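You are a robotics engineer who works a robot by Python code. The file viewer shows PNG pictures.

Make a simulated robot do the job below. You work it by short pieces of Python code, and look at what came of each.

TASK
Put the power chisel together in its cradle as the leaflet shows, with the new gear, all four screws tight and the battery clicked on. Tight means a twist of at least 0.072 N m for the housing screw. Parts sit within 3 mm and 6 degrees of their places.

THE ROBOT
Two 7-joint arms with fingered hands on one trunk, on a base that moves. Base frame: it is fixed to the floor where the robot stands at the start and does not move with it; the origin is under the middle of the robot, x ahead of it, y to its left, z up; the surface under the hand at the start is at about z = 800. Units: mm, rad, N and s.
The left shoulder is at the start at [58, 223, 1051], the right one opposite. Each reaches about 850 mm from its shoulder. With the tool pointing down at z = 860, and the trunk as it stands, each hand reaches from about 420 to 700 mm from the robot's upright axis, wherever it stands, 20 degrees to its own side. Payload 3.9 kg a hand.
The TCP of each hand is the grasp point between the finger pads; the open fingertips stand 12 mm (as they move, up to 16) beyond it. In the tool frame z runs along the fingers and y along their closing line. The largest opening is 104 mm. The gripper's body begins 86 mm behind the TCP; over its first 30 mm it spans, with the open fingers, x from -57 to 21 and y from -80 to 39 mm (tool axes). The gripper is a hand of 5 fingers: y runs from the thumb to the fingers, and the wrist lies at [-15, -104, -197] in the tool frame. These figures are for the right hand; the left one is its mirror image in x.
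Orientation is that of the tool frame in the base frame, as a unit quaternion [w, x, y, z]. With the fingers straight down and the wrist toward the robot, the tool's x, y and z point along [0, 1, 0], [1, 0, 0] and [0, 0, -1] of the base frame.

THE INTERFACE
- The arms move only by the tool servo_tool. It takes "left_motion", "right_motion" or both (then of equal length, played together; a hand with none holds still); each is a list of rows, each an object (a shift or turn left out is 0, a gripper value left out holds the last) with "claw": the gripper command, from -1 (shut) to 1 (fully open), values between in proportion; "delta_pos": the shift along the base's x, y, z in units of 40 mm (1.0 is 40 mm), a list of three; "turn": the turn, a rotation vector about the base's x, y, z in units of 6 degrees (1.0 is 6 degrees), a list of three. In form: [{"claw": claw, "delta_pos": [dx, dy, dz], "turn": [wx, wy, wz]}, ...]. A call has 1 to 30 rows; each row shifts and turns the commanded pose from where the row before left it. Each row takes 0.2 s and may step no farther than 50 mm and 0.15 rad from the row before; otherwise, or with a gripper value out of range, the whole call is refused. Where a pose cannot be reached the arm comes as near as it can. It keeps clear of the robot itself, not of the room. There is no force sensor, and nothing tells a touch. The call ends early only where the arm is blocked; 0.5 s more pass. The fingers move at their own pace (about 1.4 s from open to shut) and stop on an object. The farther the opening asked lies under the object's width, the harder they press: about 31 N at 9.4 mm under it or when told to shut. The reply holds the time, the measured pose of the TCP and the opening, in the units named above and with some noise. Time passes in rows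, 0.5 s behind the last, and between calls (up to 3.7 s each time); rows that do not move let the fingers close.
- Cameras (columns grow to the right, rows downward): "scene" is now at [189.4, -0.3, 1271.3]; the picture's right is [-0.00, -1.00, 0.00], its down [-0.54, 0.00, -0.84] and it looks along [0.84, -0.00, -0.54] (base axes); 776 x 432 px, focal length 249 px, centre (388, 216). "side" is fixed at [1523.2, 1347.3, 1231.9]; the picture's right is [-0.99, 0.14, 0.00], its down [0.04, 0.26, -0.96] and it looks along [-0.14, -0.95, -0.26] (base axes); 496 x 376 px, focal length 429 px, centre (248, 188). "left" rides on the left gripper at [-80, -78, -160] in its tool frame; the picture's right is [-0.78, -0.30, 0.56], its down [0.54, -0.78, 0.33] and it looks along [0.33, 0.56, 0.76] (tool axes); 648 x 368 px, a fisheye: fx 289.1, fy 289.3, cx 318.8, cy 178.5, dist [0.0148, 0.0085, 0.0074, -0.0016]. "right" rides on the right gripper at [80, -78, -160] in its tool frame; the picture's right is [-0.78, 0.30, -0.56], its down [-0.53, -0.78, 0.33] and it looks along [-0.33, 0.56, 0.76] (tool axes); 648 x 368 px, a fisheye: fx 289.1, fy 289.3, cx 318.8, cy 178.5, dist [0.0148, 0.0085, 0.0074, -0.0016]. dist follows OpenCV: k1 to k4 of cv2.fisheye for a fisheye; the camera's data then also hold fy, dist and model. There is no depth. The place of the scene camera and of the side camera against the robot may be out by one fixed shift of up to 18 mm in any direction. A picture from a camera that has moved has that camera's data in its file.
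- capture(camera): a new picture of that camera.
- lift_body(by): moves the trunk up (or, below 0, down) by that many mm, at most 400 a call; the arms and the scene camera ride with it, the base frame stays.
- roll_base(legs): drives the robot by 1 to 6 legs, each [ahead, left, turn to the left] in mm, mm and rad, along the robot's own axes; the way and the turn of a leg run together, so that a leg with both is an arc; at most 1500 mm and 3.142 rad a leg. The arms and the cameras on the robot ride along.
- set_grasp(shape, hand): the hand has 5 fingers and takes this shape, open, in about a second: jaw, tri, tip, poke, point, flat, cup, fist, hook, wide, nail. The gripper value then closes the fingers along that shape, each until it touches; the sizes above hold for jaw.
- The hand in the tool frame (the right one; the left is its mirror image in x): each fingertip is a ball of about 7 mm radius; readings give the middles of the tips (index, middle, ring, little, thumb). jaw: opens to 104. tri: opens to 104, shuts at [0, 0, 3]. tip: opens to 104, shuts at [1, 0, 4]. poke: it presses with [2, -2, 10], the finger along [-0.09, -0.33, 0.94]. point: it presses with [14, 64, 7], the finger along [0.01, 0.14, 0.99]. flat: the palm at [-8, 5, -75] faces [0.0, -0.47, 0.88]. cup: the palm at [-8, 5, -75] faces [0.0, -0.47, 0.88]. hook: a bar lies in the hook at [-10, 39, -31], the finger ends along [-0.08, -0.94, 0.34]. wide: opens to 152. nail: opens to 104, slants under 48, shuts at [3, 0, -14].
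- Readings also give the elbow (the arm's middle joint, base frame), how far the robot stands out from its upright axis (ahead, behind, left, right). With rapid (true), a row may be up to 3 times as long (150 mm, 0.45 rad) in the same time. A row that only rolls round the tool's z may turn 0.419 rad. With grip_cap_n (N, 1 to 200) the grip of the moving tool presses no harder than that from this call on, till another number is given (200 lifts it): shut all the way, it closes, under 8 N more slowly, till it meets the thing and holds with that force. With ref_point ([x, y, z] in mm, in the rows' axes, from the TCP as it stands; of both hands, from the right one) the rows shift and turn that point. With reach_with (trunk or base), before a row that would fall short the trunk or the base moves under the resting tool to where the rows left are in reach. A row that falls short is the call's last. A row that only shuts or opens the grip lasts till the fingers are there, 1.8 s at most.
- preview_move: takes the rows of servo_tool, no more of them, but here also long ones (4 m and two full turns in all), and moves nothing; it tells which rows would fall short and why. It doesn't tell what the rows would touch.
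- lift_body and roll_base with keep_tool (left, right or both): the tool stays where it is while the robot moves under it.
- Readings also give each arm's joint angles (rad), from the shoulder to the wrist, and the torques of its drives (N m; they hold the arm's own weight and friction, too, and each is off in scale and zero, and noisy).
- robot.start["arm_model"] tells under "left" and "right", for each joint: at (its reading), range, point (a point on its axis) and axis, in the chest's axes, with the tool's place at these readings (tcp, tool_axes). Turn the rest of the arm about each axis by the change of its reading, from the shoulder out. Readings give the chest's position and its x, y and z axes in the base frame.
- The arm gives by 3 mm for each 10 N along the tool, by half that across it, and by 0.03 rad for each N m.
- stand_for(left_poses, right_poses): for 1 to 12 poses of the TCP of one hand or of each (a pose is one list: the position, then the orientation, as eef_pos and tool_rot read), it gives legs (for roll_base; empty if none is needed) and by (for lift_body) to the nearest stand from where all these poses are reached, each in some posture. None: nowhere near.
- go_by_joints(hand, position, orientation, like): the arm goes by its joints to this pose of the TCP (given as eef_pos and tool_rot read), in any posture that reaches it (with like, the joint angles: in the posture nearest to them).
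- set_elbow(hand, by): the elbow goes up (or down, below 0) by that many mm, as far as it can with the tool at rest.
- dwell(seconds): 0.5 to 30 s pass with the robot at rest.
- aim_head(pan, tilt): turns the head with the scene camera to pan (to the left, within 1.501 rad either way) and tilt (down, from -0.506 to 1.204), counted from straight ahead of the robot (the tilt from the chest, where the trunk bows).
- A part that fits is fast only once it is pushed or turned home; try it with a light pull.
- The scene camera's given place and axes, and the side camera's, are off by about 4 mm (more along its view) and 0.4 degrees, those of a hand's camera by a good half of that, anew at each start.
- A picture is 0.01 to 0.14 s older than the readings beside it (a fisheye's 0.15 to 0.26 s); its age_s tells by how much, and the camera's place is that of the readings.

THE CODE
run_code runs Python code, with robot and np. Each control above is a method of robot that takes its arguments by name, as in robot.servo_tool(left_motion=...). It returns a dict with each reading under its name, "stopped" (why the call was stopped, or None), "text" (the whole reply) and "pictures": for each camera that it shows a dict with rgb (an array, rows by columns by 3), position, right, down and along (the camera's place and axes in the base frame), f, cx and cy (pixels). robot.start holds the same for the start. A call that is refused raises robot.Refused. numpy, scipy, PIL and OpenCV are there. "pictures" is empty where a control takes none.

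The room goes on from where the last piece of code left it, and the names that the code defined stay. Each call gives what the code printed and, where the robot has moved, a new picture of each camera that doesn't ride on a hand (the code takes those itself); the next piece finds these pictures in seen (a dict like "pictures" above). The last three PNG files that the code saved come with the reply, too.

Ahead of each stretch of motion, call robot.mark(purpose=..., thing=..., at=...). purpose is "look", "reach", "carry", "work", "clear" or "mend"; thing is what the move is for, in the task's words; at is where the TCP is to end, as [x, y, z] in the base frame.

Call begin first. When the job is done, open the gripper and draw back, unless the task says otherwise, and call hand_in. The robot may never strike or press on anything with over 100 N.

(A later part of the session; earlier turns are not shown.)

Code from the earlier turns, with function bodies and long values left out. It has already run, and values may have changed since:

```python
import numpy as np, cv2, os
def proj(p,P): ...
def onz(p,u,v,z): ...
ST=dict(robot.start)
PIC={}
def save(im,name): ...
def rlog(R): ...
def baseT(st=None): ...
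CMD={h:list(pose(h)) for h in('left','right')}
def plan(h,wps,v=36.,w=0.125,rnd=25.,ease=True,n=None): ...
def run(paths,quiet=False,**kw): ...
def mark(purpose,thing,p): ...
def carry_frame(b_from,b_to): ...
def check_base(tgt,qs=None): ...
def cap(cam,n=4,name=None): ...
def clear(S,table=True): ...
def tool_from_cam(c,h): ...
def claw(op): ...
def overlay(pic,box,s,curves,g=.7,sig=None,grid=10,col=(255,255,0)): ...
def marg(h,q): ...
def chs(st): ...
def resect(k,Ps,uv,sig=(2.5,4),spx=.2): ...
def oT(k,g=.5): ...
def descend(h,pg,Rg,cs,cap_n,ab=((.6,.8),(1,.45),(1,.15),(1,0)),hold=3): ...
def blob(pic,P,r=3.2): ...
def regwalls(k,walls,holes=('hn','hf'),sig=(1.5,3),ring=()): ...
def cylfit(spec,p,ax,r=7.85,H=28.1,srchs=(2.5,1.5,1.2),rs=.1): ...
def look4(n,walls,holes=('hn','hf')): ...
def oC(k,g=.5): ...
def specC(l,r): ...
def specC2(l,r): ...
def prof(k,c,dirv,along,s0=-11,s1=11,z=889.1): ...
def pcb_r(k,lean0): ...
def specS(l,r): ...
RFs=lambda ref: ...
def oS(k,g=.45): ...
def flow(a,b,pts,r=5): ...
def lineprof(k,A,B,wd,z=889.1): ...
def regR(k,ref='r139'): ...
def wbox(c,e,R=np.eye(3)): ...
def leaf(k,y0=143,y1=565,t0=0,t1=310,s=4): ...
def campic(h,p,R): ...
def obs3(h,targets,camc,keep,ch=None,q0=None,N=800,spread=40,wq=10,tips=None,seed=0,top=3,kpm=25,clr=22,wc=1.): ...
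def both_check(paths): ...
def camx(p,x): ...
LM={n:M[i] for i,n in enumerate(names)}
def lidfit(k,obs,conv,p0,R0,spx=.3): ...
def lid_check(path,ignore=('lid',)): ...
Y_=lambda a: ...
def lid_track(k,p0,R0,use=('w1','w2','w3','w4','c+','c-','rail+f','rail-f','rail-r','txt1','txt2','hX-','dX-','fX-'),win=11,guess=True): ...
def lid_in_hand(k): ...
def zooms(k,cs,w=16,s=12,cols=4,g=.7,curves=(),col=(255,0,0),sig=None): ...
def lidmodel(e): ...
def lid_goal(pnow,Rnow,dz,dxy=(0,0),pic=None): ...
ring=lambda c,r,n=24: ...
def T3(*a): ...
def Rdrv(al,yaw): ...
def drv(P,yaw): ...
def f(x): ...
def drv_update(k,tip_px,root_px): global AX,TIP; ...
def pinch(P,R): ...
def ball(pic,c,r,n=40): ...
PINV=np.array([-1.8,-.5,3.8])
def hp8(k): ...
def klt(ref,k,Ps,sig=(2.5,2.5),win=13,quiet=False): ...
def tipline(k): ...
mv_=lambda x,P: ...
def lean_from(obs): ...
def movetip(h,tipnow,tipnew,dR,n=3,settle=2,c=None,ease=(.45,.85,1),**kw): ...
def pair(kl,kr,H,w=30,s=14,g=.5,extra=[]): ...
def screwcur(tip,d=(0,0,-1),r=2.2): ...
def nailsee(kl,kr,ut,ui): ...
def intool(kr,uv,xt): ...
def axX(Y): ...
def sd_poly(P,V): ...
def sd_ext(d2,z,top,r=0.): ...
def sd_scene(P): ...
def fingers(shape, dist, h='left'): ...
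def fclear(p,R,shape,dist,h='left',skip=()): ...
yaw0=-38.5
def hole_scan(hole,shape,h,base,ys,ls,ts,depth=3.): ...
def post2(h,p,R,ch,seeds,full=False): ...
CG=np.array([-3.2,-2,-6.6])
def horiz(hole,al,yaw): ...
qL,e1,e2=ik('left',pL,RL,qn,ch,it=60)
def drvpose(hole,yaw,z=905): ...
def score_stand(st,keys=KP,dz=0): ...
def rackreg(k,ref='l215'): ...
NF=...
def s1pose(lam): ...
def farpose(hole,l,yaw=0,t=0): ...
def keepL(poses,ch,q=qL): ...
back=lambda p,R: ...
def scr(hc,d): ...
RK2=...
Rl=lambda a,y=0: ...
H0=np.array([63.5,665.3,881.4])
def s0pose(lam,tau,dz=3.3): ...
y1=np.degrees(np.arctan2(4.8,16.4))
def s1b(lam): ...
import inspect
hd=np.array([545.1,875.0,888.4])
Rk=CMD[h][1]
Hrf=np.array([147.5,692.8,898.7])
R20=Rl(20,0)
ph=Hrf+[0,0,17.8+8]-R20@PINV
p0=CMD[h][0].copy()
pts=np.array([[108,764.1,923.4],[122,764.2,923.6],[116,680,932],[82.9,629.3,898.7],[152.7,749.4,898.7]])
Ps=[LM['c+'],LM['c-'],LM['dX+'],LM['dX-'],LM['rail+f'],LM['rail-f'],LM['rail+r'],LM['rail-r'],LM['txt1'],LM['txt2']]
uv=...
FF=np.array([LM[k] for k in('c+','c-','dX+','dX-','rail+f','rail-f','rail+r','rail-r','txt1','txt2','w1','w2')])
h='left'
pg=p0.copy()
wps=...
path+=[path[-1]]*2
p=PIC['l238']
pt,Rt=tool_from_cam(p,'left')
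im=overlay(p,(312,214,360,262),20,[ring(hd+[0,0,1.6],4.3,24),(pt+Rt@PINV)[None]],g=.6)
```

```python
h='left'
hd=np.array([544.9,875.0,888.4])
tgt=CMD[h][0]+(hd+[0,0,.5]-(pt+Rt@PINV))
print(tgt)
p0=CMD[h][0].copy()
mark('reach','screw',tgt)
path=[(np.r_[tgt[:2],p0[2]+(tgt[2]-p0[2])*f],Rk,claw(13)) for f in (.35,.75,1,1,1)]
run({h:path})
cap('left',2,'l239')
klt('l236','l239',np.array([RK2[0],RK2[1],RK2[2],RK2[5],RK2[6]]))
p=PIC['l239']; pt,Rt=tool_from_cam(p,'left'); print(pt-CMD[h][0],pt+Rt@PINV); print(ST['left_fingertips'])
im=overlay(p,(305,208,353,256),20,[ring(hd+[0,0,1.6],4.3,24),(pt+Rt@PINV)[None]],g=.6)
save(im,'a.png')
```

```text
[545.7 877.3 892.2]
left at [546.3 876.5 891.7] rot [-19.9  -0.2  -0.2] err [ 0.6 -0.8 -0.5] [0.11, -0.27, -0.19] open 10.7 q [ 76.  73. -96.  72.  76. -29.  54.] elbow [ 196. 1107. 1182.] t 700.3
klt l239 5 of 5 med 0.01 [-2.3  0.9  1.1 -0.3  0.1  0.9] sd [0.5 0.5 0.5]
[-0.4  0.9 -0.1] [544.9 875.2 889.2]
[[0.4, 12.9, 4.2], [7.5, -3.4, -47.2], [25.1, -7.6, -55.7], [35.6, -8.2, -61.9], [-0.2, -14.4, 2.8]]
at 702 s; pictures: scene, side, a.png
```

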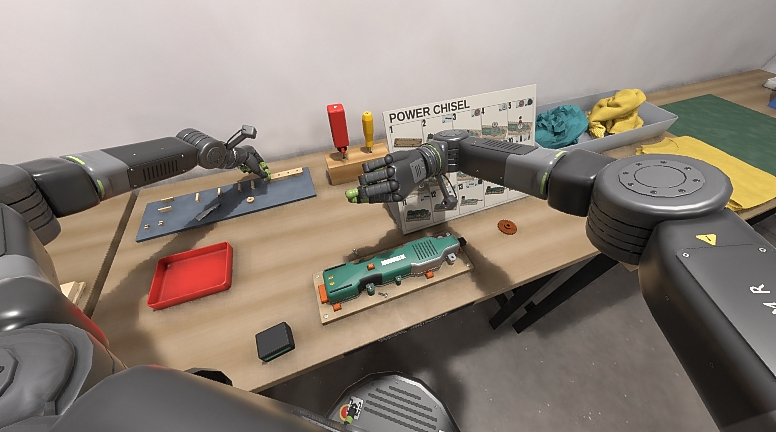

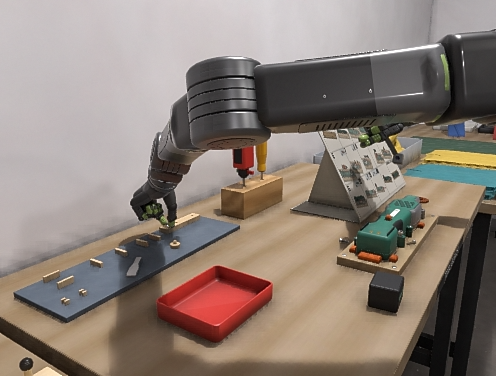

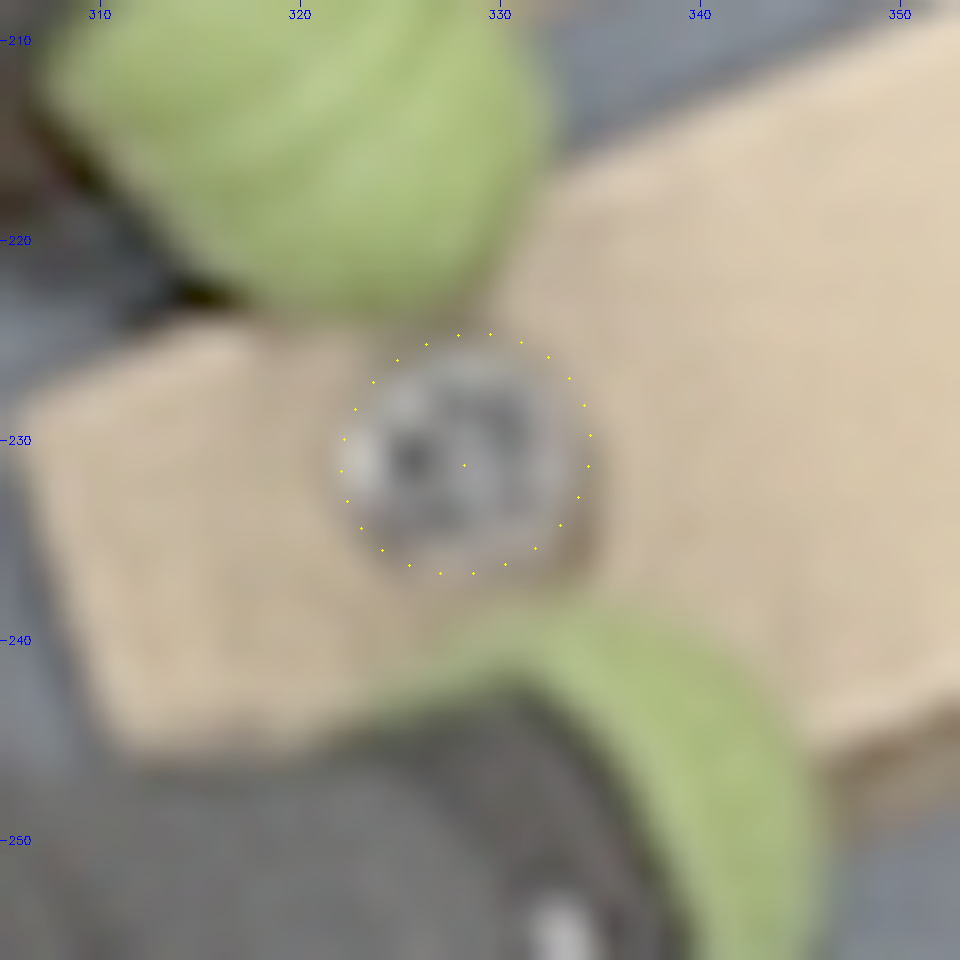

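```python
h='left'
p0=CMD[h][0]+[0,0,-.6]
mark('reach','screw',p0)
run({h:[(p0,Rk,claw(13))]+[(p0,Rk,-1)]*10},grip_cap_n=1.5)
print(ST['left_fingertips'])
cap('left',1,'l240')
mark('carry','screw',p0+[0,0,6])
run({h:[(p0+[0,0,z],Rk,-1) for z in(1.5,3.5,6,6)]})
print(ST['left_fingertips'])
cap('left',1,'l241')
save(np.hstack([overlay(PIC[k],(305,208,353,256),16,[],g=.6) for k in('l240','l241')]),'a.png')
```

```text
left at [546.7 876.5 891.6] rot [-19.9  -0.2  -0.2] err [ 1.  -0.8  0. ] [0.11, -0.27, -0.19] open 10.7 q [ 76.  73. -96.  72.  76. -29.  54.] elbow [ 198. 1104. 1180.] t 704.7
[[-1.0, 11.3, 3.7], [7.9, -3.2, -50.9], [25.3, -6.5, -58.5], [36.3, -8.4, -63.9], [0.8, -11.9, 2.2]]
left at [546.6 876.2 896.7] rot [-19.9  -0.2  -0.2] err [ 0.9 -1.2 -0.9] [0.11, -0.27, -0.19] open 10.6 q [ 76.  73. -95.  72.  76. -30.  54.] elbow [ 196. 1107. 1183.] t 706.5
[[-0.9, 9.0, 4.3], [7.9, -3.2, -50.9], [25.3, -6.5, -58.5], [36.3, -8.4, -63.9], [0.8, -11.9, 2.2]]
at 707 s; pictures: scene, side, a.png
```

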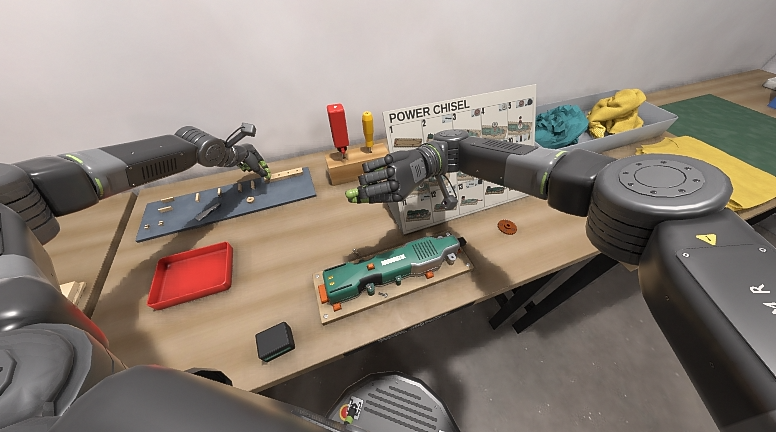

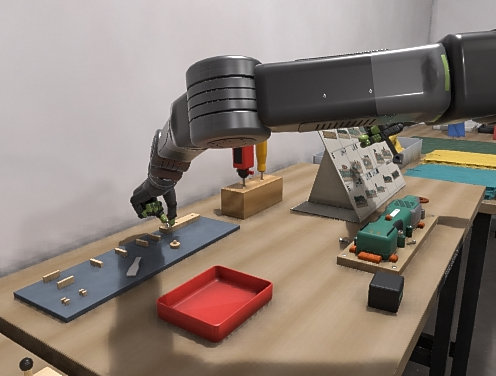

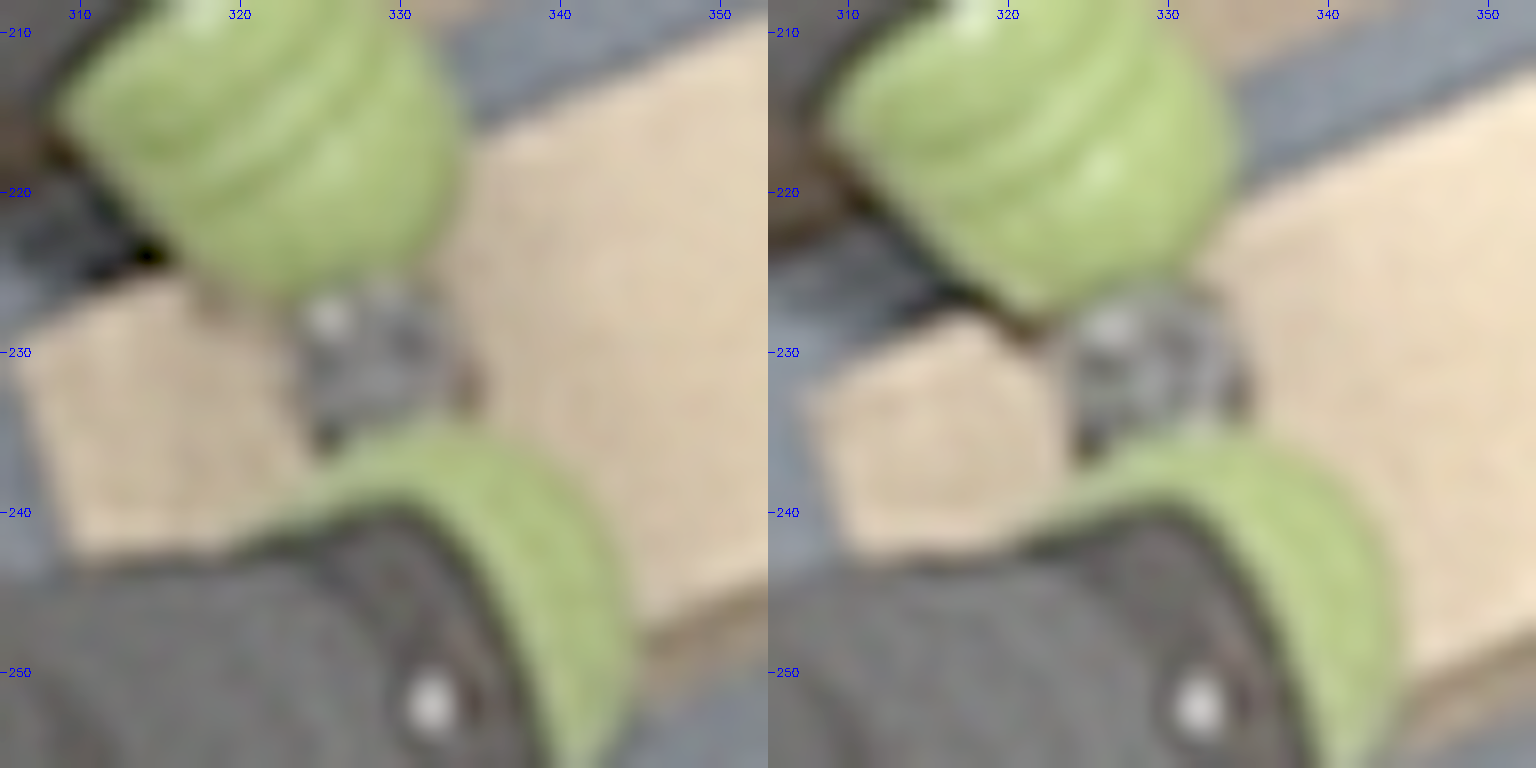

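```python
run({h:[(p0+[0,0,z],Rk,-1) for z in(8,10)]})
print(ST['left_fingertips'])
cap('left',1,'l242')
save(np.hstack([overlay(PIC[k],(305,208,353,256),16,[],g=.6) for k in('l241','l242')]),'a.png')
```

```text
left at [546.5 876.8 901.2] rot [-19.9  -0.2  -0.2] err [ 0.7 -0.5 -0.4] [0.11, -0.27, -0.19] open 10.6 q [ 76.  74. -95.  73.  76. -31.  54.] elbow [ 197. 1111. 1183.] t 710.8
[[-0.9, 9.0, 4.3], [7.9, -3.2, -50.9], [25.3, -6.5, -58.5], [36.3, -8.4, -63.9], [0.8, -11.9, 2.2]]
at 712 s; pictures: scene, side, a.png
```

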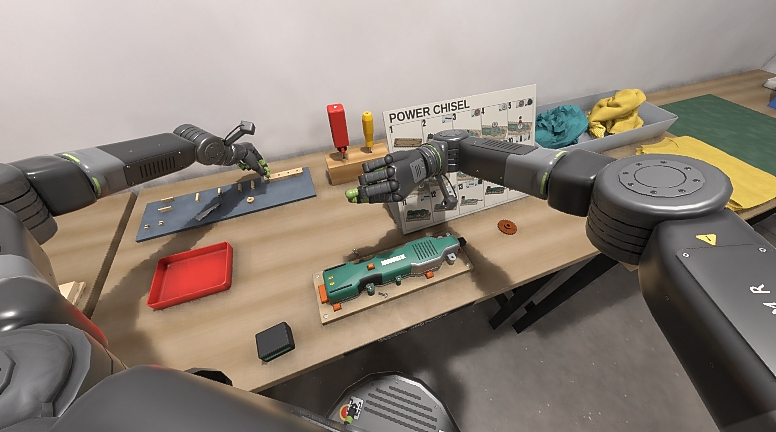

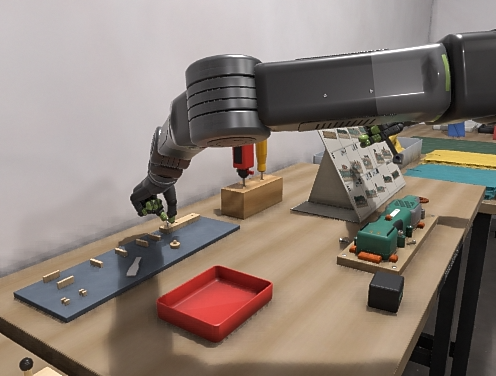

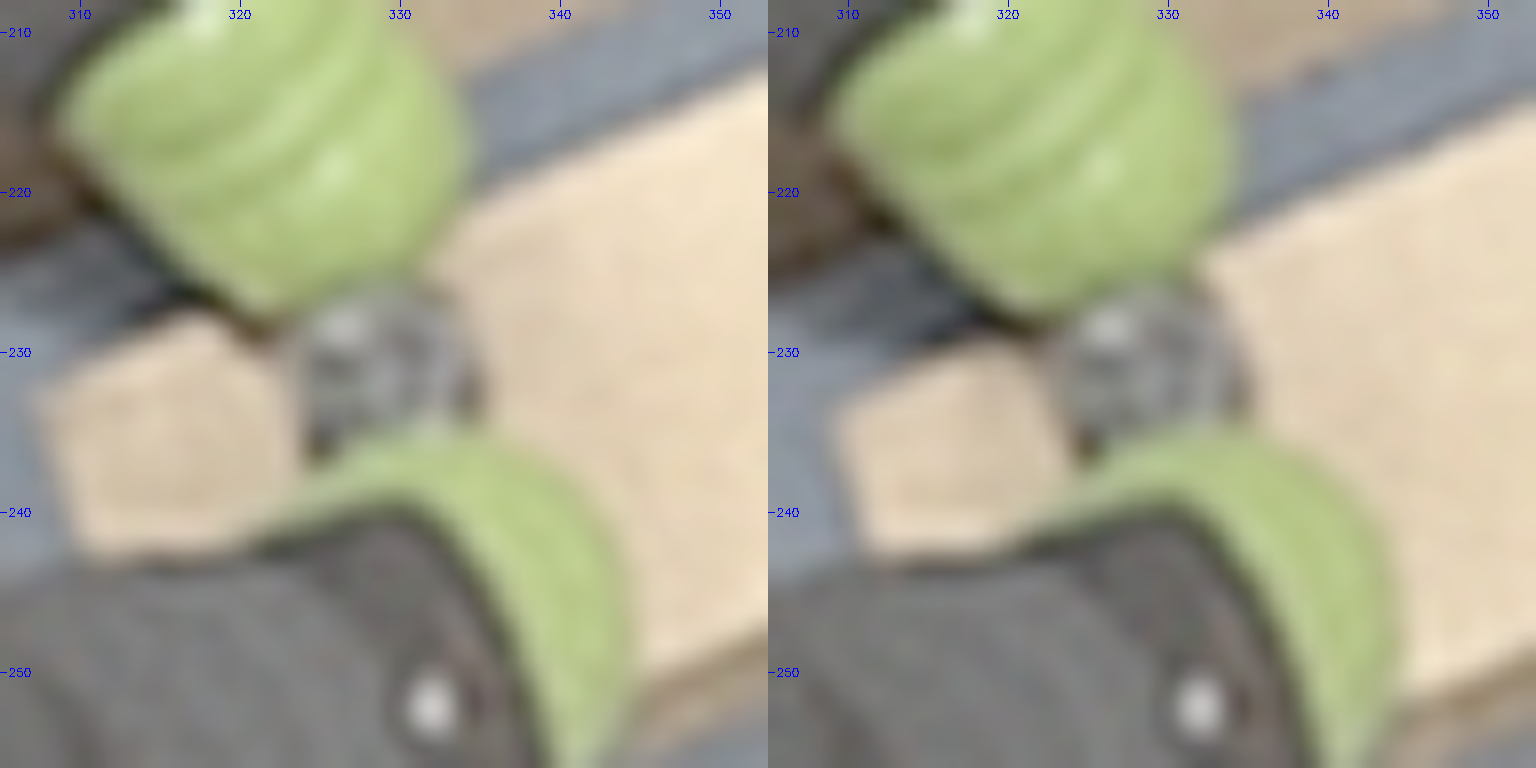

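```python
ph2=ph+[-1.2,2.2,2.0]
wps=[(p0+[0,0,24],Rk,-1,10),(p0+[-60,-20,70],None,None),(ph2+[50,25,38],R20,None),(ph2+[0,0,9],R20,None,20),(ph2,R20,None,10)]
pathA=plan('left',wps,v=42,w=0.14)
mark('carry','screw',ph2)
run({h:pathA+[pathA[-1]]*3})
cap('left',1,'l243'); cap('right',1,'r243')
print(ST['left_fingertips'])
klt('l237','l243',FF); resect('r243',[LM['hX-']],[(52.0,197.6)])
save(pair('l243','r243',Hrf,w=24,s=16),'a.png')
```

```text
left at [152.6 693.7 929.2] rot [-16.3  15.5 -89. ] err [ 3.3 -0.8 -0.3] [-0.52, 0.28, 0.06] open 10.3 q [ 78.  70. -96. 120. 103. -41.  -8.] elbow [ 207. 1092. 1184.] t 717.8
[[-0.9, 9.0, 4.3], [7.9, -3.2, -50.9], [25.3, -6.5, -58.5], [36.3, -8.4, -63.9], [0.8, -11.9, 2.2]]
klt l243 12 of 12 med 0.08 [-1.3 -0.8 -0.2 -0.6  0.5  2.4] sd [0.4 0.4 0.3]
resect [-1.7 -0.4 -0.5 -0.4  0.4  0.7] [[-0.0, -0.0]]
at 719 s; pictures: scene, side, a.png
```

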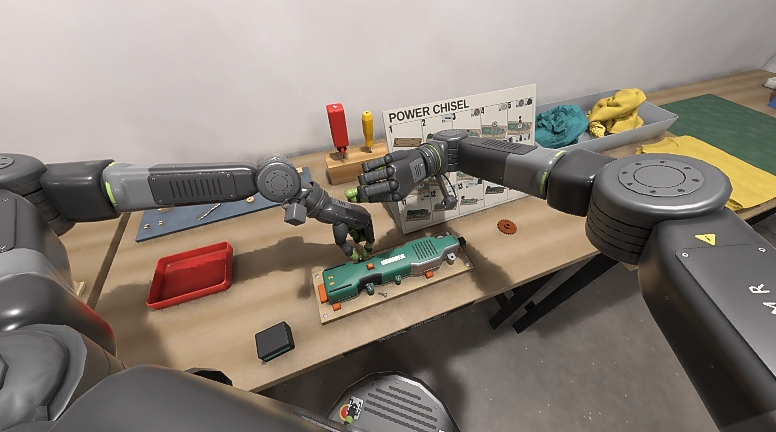

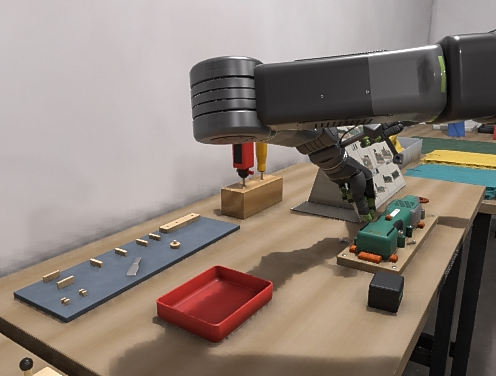

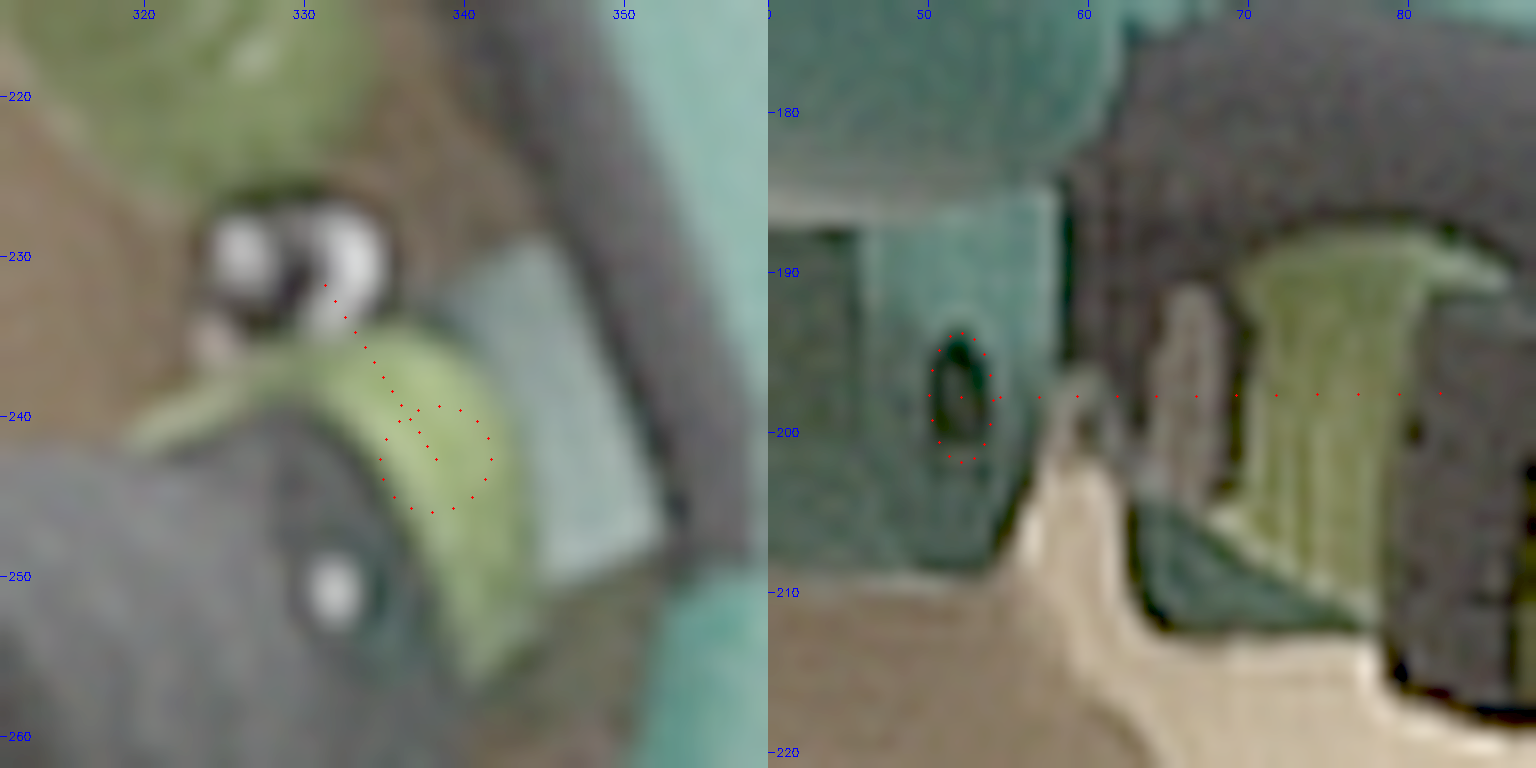

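```python
ims=[overlay(PIC[k],(44,182,76,214),16,[],g=.55,sig=.6) for k in('r221','r237','r243')]
save(np.hstack(ims),'a.png')
p=PIC['l243']; pt,Rt=tool_from_cam(p,'left'); print(pt-CMD['left'][0],pt+Rt@PINV)
hc=onz(p,329.3,231.3,(pt+Rt@PINV)[2]); print(hc)
for d in [(0,0,-1)]:
    print(proj(PIC['r243'],np.array([hc,hc+17.8*np.array(d)])),proj(p,np.array([hc,hc+17.8*np.array(d)])))
print(PIC['r243']['position'],PIC['l243']['position'])
```

```text
[ 2.9 -2.6 -1.9] [149.2 692.4 924.6]
[148.5 692.7 924.6]
[[ 84.5 199.2]
 [ 61.9 199.3]] [[329.3 231.3]
 [334.7 239.7]]
[ 154.8  503.8 1016.7] [ 131.4  771.  1103.1]
at 719 s; pictures: a.png
```

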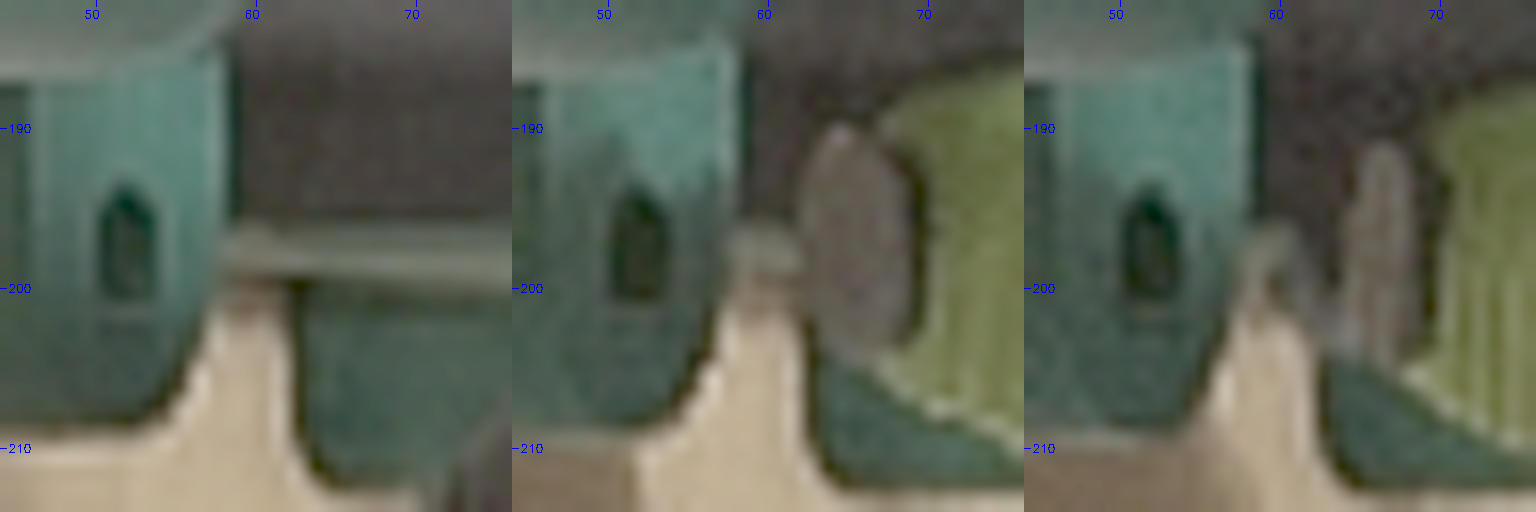

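```python
pa=CMD[h][0].copy(); pb=pa+[-1.1,0.2,-6.3]
mark('carry','screw',pb)
run({h:[(pa+[-1.1,.2,-2.5],R20,-1),(pa+[-1.1,.2,-5],R20,-1),(pb,R20,-1),(pb,R20,-1)]})
cap('left',1,'l244'); cap('right',1,'r244')
print(ST['left_fingertips'])
klt('l237','l244',FF); resect('r244',[LM['hX-']],[(52.0,197.6)])
p=PIC['l244']; pt,Rt=tool_from_cam(p,'left'); print(pt-CMD['left'][0],pt+Rt@PINV)
hc=onz(p,329.3,231.3,(pt+Rt@PINV)[2]); print(hc); tp=hc-[0,0,17.8]
save(np.hstack([overlay(PIC['l244'],(314,216,346,248),16,[hc[None]],g=.55),overlay(PIC['r244'],(40,182,72,214),16,[ring(tp,2.5,16)],g=.55,sig=.6),overlay(PIC['r244'],(40,182,72,214),16,[],g=.55,sig=.6)]),'a.png')
```

```text
left at [150.6 695.4 922.6] rot [-16.3  15.5 -89. ] err [ 2.4  0.7 -0.6] [-0.52, 0.28, 0.06] open 10.3 q [ 78.  70. -96. 120. 102. -40.  -8.] elbow [ 205. 1092. 1180.] t 720.8
[[-0.9, 9.0, 4.3], [7.9, -3.2, -50.9], [25.3, -6.5, -58.5], [36.3, -8.4, -63.9], [0.8, -11.9, 2.2]]
klt l244 12 of 12 med 0.04 [-0.5 -0.3 -1.6  0.   0.3  3. ] sd [0.4 0.3 0.3]
resect [-1.7 -0.4 -0.6 -0.4  0.4  0.7] [[-0.0, -0.0]]
[ 2.3 -2.2 -2. ] [147.5 692.9 918.2]
[146.8 693.2 918.2]
at 722 s; pictures: scene, side, a.png
```

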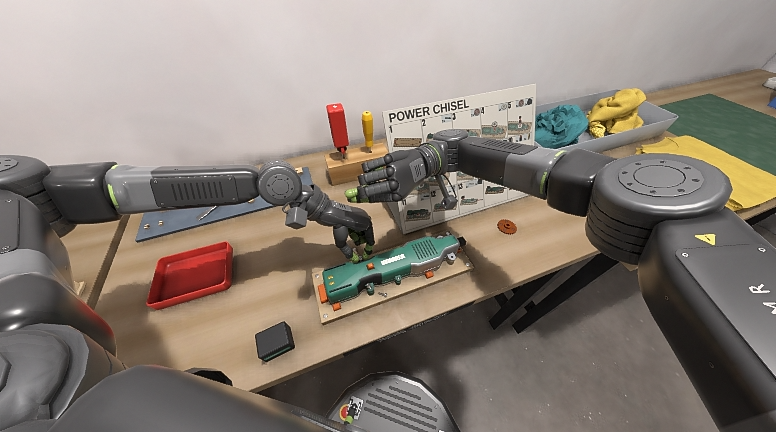

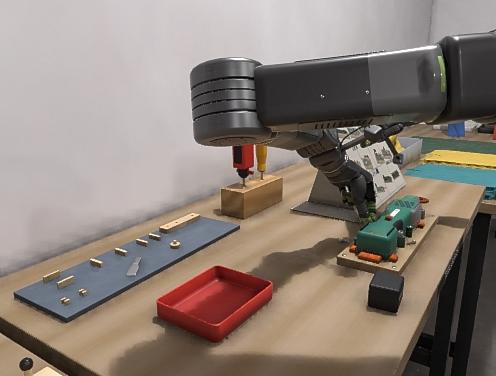

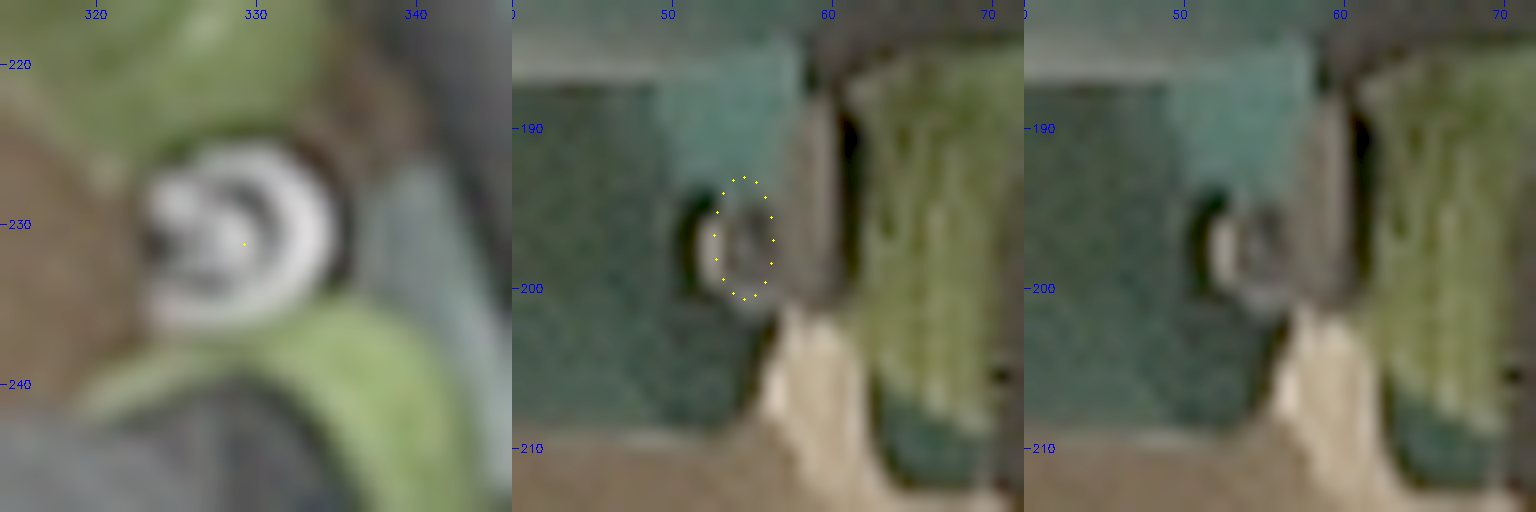

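```python
pa=CMD[h][0].copy(); pb=pa+[0.2,-.2,-6.0]
mark('carry','screw',pb)
run({h:[(pa+[.1,-.1,-1.5],R20,-1),(pa+[.2,-.2,-3],R20,-1),(pa+[.2,-.2,-4.5],R20,-1),(pb,R20,-1),(pb,R20,-1)]})
cap('left',1,'l245'); cap('right',1,'r245')
print(ST['left_fingertips'])
klt('l237','l245',FF); resect('r245',[LM['hX-']],[(52.0,197.6)])
p=PIC['l245']; pt,Rt=tool_from_cam(p,'left'); print(pt-CMD['left'][0],pt+Rt@PINV)
hc=onz(p,329.3,231.3,(pt+Rt@PINV)[2]); print(hc); tp=hc-[0,0,17.8]
save(np.hstack([overlay(PIC['l245'],(314,216,346,248),16,[hc[None]],g=.55),overlay(PIC['r245'],(40,182,72,214),16,[ring(Hrf,2.5,16)],g=.55,sig=.6),overlay(PIC['r245'],(40,182,72,214),16,[],g=.55,sig=.6)]),'a.png')
```

```text
left at [149.7 694.5 917.8] rot [-16.3  15.5 -89. ] err [ 1.3 -0.   0.6] [-0.52, 0.28, 0.06] open 10.3 q [ 77.  70. -96. 120. 102. -39.  -8.] elbow [ 208. 1089. 1176.] t 724.3
[[-0.9, 9.0, 4.3], [7.9, -3.2, -50.9], [25.3, -6.5, -58.5], [36.3, -8.4, -63.9], [0.8, -11.9, 2.2]]
klt l245 12 of 12 med 0.06 [-1.  -0.6 -2.   0.2 -1.5  3.7] sd [0.5 0.3 0.2]
resect [-1.7 -0.4 -0.6 -0.4  0.4  0.7] [[-0.0, -0.0]]
[ 2.  -2.6 -1.4] [147.4 692.4 912.8]
[146.7 692.7 912.8]
at 726 s; pictures: scene, side, a.png
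```

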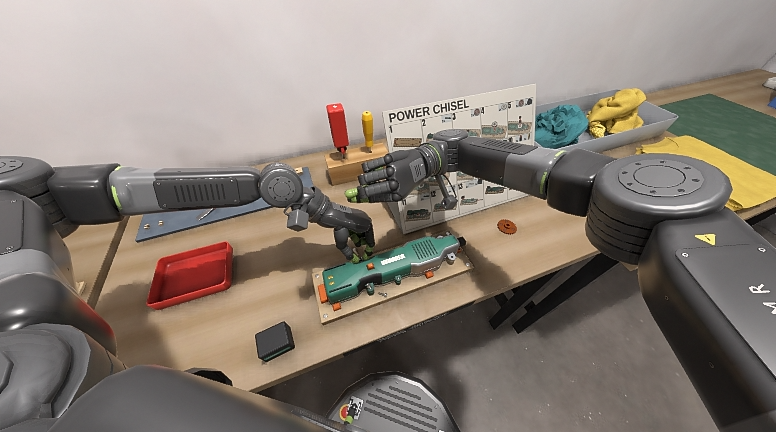

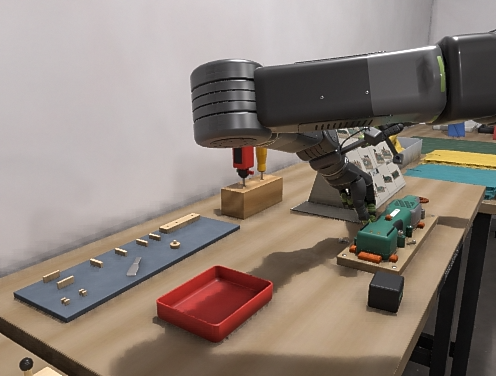

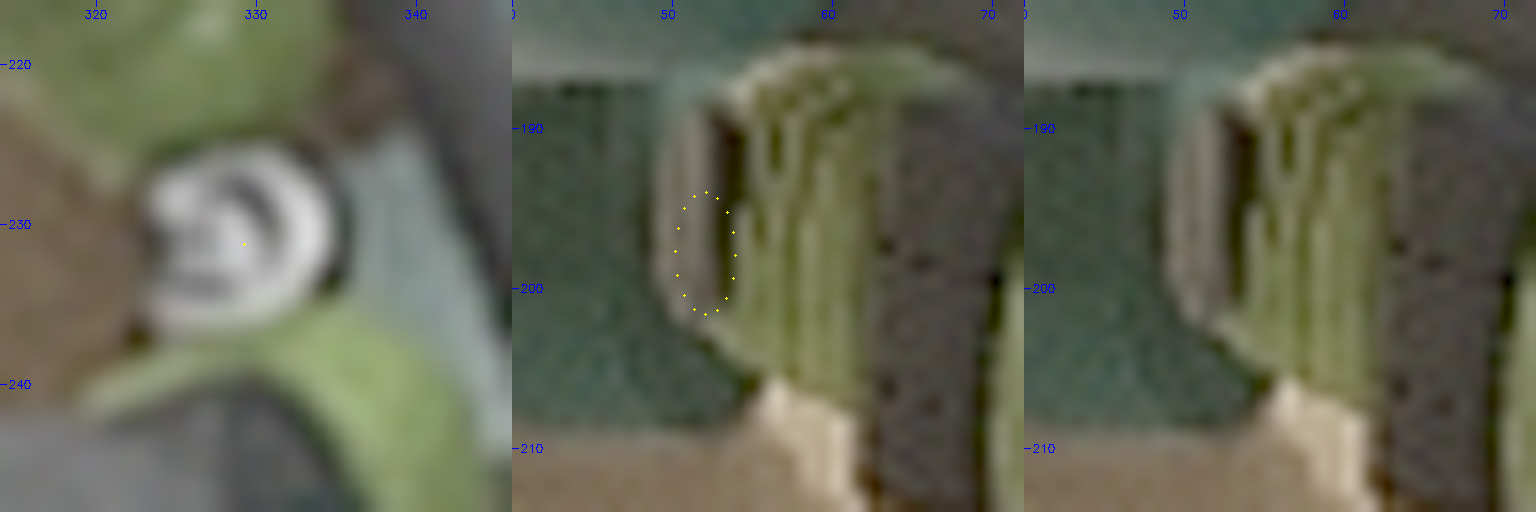

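```python
pa=CMD[h][0].copy(); pb=pa+[0.3,0,-2.3]
mark('carry','screw',pb)
run({h:[(pa+[.2,0,-1.2],R20,-1),(pb,R20,-1),(pb,R20,-1)]})
mark('clear','screw',pb+[10,0,30])
run({h:[(pb,R20,claw(11))]*3},grip_cap_n=40)
print(ST['left_fingertips'])
run({h:[(pb+[x,0,z],R20,claw(11)) for x,z in((.3,3),(1,8),(3,16),(7,24),(10,28),(10,28))]})
cap('left',2,'l246'); cap('right',2,'r246')
klt('l237','l246',FF); resect('r246',[LM['hX-']],[(52.0,197.6)])
save(pair('l246','r246',Hrf,w=24,s=16),'a.png')
```

```text
left at [150.2 693.8 913.8] rot [-16.3  15.5 -88.9] err [ 1.5 -0.7 -1.1] [-0.5, 0.29, 0.16] open 10.3 q [ 77.  70. -97. 120. 102. -39.  -9.] elbow [ 208. 1088. 1179.] t 727.4
left at [149.9 693.7 913.8] rot [-16.3  15.5 -89. ] err [ 1.2 -0.8 -1.1] [-0.52, 0.28, 0.06] open 12.5 q [ 77.  69. -97. 120. 102. -39.  -9.] elbow [ 208. 1088. 1179.] t 728.5
[[-1.1, 12.1, 3.8], [10.0, -3.1, -46.9], [24.8, -6.8, -54.9], [37.4, -7.9, -62.3], [0.2, -13.1, 2.9]]
left at [160.1 695.6 942.3] rot [-16.3  15.5 -89. ] err [ 1.4  1.1 -0.6] [-0.52, 0.28, 0.06] open 12.5 q [ 79.  71. -94. 119. 105. -43.  -9.] elbow [ 207. 1093. 1186.] t 730.6
klt l246 12 of 12 med 0.07 [-0.7 -0.3 -2.   0.7 -0.3  3.5] sd [0.4 0.4 0.3]
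resect [-1.7 -0.4 -0.6 -0.4  0.4  0.7] [[-0.0, -0.0]]
at 733 s; pictures: scene, side, a.png
```

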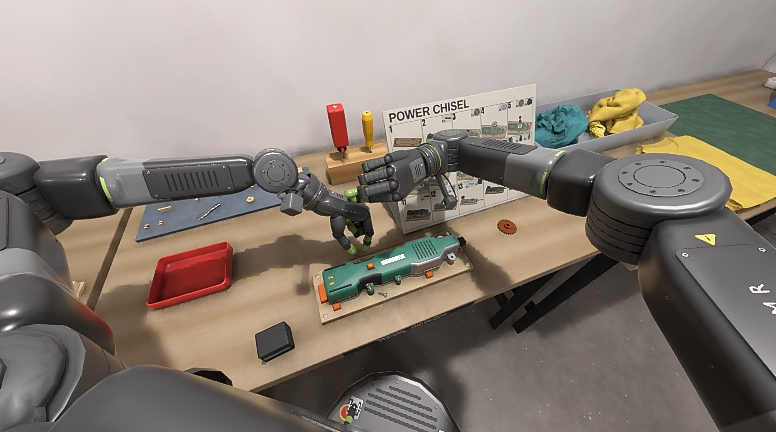

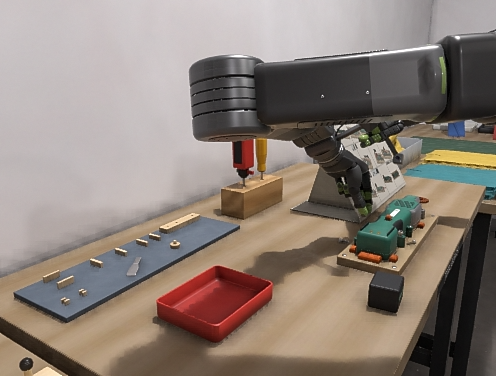

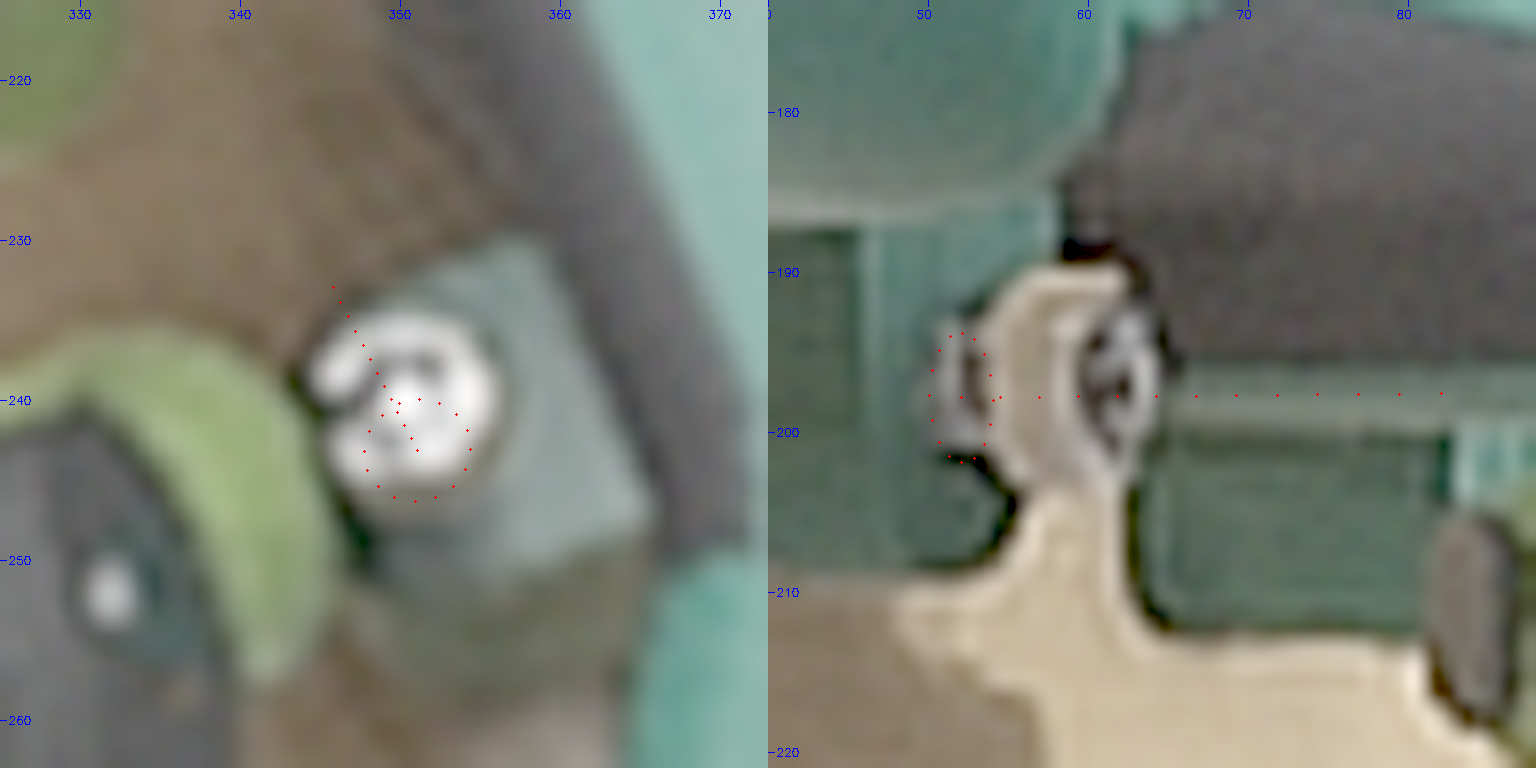

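```python
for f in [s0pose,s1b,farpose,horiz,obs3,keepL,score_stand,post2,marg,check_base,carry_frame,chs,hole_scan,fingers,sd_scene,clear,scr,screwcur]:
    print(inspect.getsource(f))
print(baseT if not callable(baseT) else baseT())
for nm in ('KP','KP2','KP3','KP4'):
    print(nm,list(globals()[nm].keys()))
```

```text
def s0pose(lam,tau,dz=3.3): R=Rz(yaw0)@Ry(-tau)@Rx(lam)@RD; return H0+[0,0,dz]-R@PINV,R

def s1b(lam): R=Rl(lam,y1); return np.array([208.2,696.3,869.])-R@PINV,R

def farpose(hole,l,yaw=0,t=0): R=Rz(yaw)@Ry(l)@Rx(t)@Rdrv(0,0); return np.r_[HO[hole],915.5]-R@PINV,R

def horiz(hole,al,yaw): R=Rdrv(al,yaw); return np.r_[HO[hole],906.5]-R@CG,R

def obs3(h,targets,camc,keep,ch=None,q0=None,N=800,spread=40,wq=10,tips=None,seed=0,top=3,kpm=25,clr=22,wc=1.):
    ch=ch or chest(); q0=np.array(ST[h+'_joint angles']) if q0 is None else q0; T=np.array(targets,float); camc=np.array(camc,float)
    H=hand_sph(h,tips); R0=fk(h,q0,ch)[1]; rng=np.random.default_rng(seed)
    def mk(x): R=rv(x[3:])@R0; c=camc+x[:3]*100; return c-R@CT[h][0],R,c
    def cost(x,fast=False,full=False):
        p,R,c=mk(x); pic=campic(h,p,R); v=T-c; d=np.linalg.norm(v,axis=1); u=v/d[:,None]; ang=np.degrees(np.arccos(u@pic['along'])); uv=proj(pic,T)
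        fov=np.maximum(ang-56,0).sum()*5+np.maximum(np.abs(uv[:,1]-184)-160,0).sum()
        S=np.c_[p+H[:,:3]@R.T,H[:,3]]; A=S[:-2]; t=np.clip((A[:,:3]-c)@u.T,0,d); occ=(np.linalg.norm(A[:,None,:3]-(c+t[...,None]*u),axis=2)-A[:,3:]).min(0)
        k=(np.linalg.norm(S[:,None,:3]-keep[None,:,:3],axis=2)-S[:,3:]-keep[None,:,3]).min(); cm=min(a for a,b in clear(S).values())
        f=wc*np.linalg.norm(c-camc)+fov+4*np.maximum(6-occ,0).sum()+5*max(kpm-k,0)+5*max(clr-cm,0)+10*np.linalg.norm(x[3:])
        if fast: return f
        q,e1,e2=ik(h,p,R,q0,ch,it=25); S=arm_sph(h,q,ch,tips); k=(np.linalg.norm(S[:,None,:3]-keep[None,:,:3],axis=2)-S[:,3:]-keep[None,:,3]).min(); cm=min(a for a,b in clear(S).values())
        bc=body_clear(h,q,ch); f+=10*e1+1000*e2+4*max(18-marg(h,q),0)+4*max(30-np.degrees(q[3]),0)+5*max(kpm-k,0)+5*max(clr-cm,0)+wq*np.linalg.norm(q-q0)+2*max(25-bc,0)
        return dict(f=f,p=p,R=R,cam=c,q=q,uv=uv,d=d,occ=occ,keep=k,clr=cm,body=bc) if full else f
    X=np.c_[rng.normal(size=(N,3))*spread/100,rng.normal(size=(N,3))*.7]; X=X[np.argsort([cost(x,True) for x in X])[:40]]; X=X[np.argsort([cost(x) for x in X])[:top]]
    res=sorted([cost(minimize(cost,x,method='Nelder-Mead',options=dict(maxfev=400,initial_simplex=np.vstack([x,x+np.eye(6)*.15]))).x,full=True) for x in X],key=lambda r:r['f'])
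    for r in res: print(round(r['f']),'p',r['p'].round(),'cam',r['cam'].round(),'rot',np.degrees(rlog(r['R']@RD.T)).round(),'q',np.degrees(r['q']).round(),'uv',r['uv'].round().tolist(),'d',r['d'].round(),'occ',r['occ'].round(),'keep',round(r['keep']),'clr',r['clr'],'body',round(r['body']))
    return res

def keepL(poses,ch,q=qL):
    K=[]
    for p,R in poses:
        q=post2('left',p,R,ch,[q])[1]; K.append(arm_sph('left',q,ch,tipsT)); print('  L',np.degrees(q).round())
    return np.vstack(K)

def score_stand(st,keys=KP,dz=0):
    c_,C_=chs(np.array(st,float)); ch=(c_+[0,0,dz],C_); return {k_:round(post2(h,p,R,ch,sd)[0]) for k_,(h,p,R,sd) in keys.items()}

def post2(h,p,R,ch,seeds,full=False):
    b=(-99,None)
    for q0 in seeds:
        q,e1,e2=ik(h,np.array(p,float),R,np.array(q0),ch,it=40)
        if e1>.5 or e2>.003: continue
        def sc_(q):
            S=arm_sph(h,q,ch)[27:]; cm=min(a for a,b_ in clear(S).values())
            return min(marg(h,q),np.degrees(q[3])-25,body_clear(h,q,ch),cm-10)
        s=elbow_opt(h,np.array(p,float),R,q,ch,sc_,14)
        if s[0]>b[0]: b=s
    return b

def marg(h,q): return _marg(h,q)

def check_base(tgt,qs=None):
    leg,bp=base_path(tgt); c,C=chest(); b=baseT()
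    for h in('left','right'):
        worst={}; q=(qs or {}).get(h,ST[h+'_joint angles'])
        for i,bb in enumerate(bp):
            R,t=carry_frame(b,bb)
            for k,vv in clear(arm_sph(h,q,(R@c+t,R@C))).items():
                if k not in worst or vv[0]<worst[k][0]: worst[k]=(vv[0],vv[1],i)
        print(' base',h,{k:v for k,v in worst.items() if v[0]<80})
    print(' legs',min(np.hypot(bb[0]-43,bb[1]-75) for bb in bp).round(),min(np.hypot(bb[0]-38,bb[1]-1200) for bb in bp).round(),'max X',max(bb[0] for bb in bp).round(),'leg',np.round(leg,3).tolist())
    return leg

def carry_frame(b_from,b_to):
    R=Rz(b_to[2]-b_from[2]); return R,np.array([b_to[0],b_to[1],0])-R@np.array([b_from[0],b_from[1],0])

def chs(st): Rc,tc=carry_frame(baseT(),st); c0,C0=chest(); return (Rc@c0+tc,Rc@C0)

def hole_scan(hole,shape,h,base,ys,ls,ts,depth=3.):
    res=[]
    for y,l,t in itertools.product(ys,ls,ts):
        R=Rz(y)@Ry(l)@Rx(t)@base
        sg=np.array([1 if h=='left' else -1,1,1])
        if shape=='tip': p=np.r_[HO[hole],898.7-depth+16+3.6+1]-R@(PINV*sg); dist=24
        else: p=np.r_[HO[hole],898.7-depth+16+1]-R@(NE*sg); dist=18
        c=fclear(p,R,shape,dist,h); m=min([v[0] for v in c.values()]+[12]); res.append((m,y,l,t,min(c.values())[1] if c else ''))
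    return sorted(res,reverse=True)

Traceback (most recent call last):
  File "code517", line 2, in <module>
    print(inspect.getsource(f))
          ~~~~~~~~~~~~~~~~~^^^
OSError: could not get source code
at 733 s; pictures: none, as the robot has not moved
```

```python
print(baseT(), yaw0,y1,CG,qL)
for nm in ('KP','KP2','KP3','KP4'):
    print(nm,list(globals()[nm].keys()))
p=PIC['l246']
s0t=np.array([74.7,679.4,879.3]); s1h=np.array([208.2,696.5,864.6]); s1t=np.array([191.8,691.7,862.5])
im,conv=zooms('l246',[proj(p,((H0+s0t)/2)[None])[0],proj(p,((s1h+s1t)/2)[None])[0],proj(p,np.array([[83.7,692.2,905]]))[0]],w=22,s=12,cols=3,curves=[H0[None],s0t[None],s1h[None],s1t[None],np.array([[83.7,692.2,z] for z in(898.7,902,906,910)])])
save(im,'a.png'); save(p['rgb'],'b.png')
```

```text
[-219.3  763.1  -37.5] -38.5 16.31385242626056 [-3.2 -2.  -6.6] [ 1.7  0.9 -2.   1.9  1.6 -0.5  0.2]
KP ['rack', 's1', 'rf', 'ff', 'rnH', 'fnH', 'drv', 'drvUp', 'blade', 'nose']
KP2 ['s0_40', 's0_50', 's1_35', 's1_42', 'rf50', 'rf40', 'ff35', 'ff12', 'fn-15', 'rack']
KP3 ['s1_32', 's0_35', 'rf50', 'ff12', 'rack', 'drv', 'blade', 'nose', 'bat', 'bat0']
KP4 ['s0_50', 's0_55', 'ff25', 's1_40', 's1_0', 'fn-45', 'fnH']
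at 733 s; pictures: a.png, b.png
```

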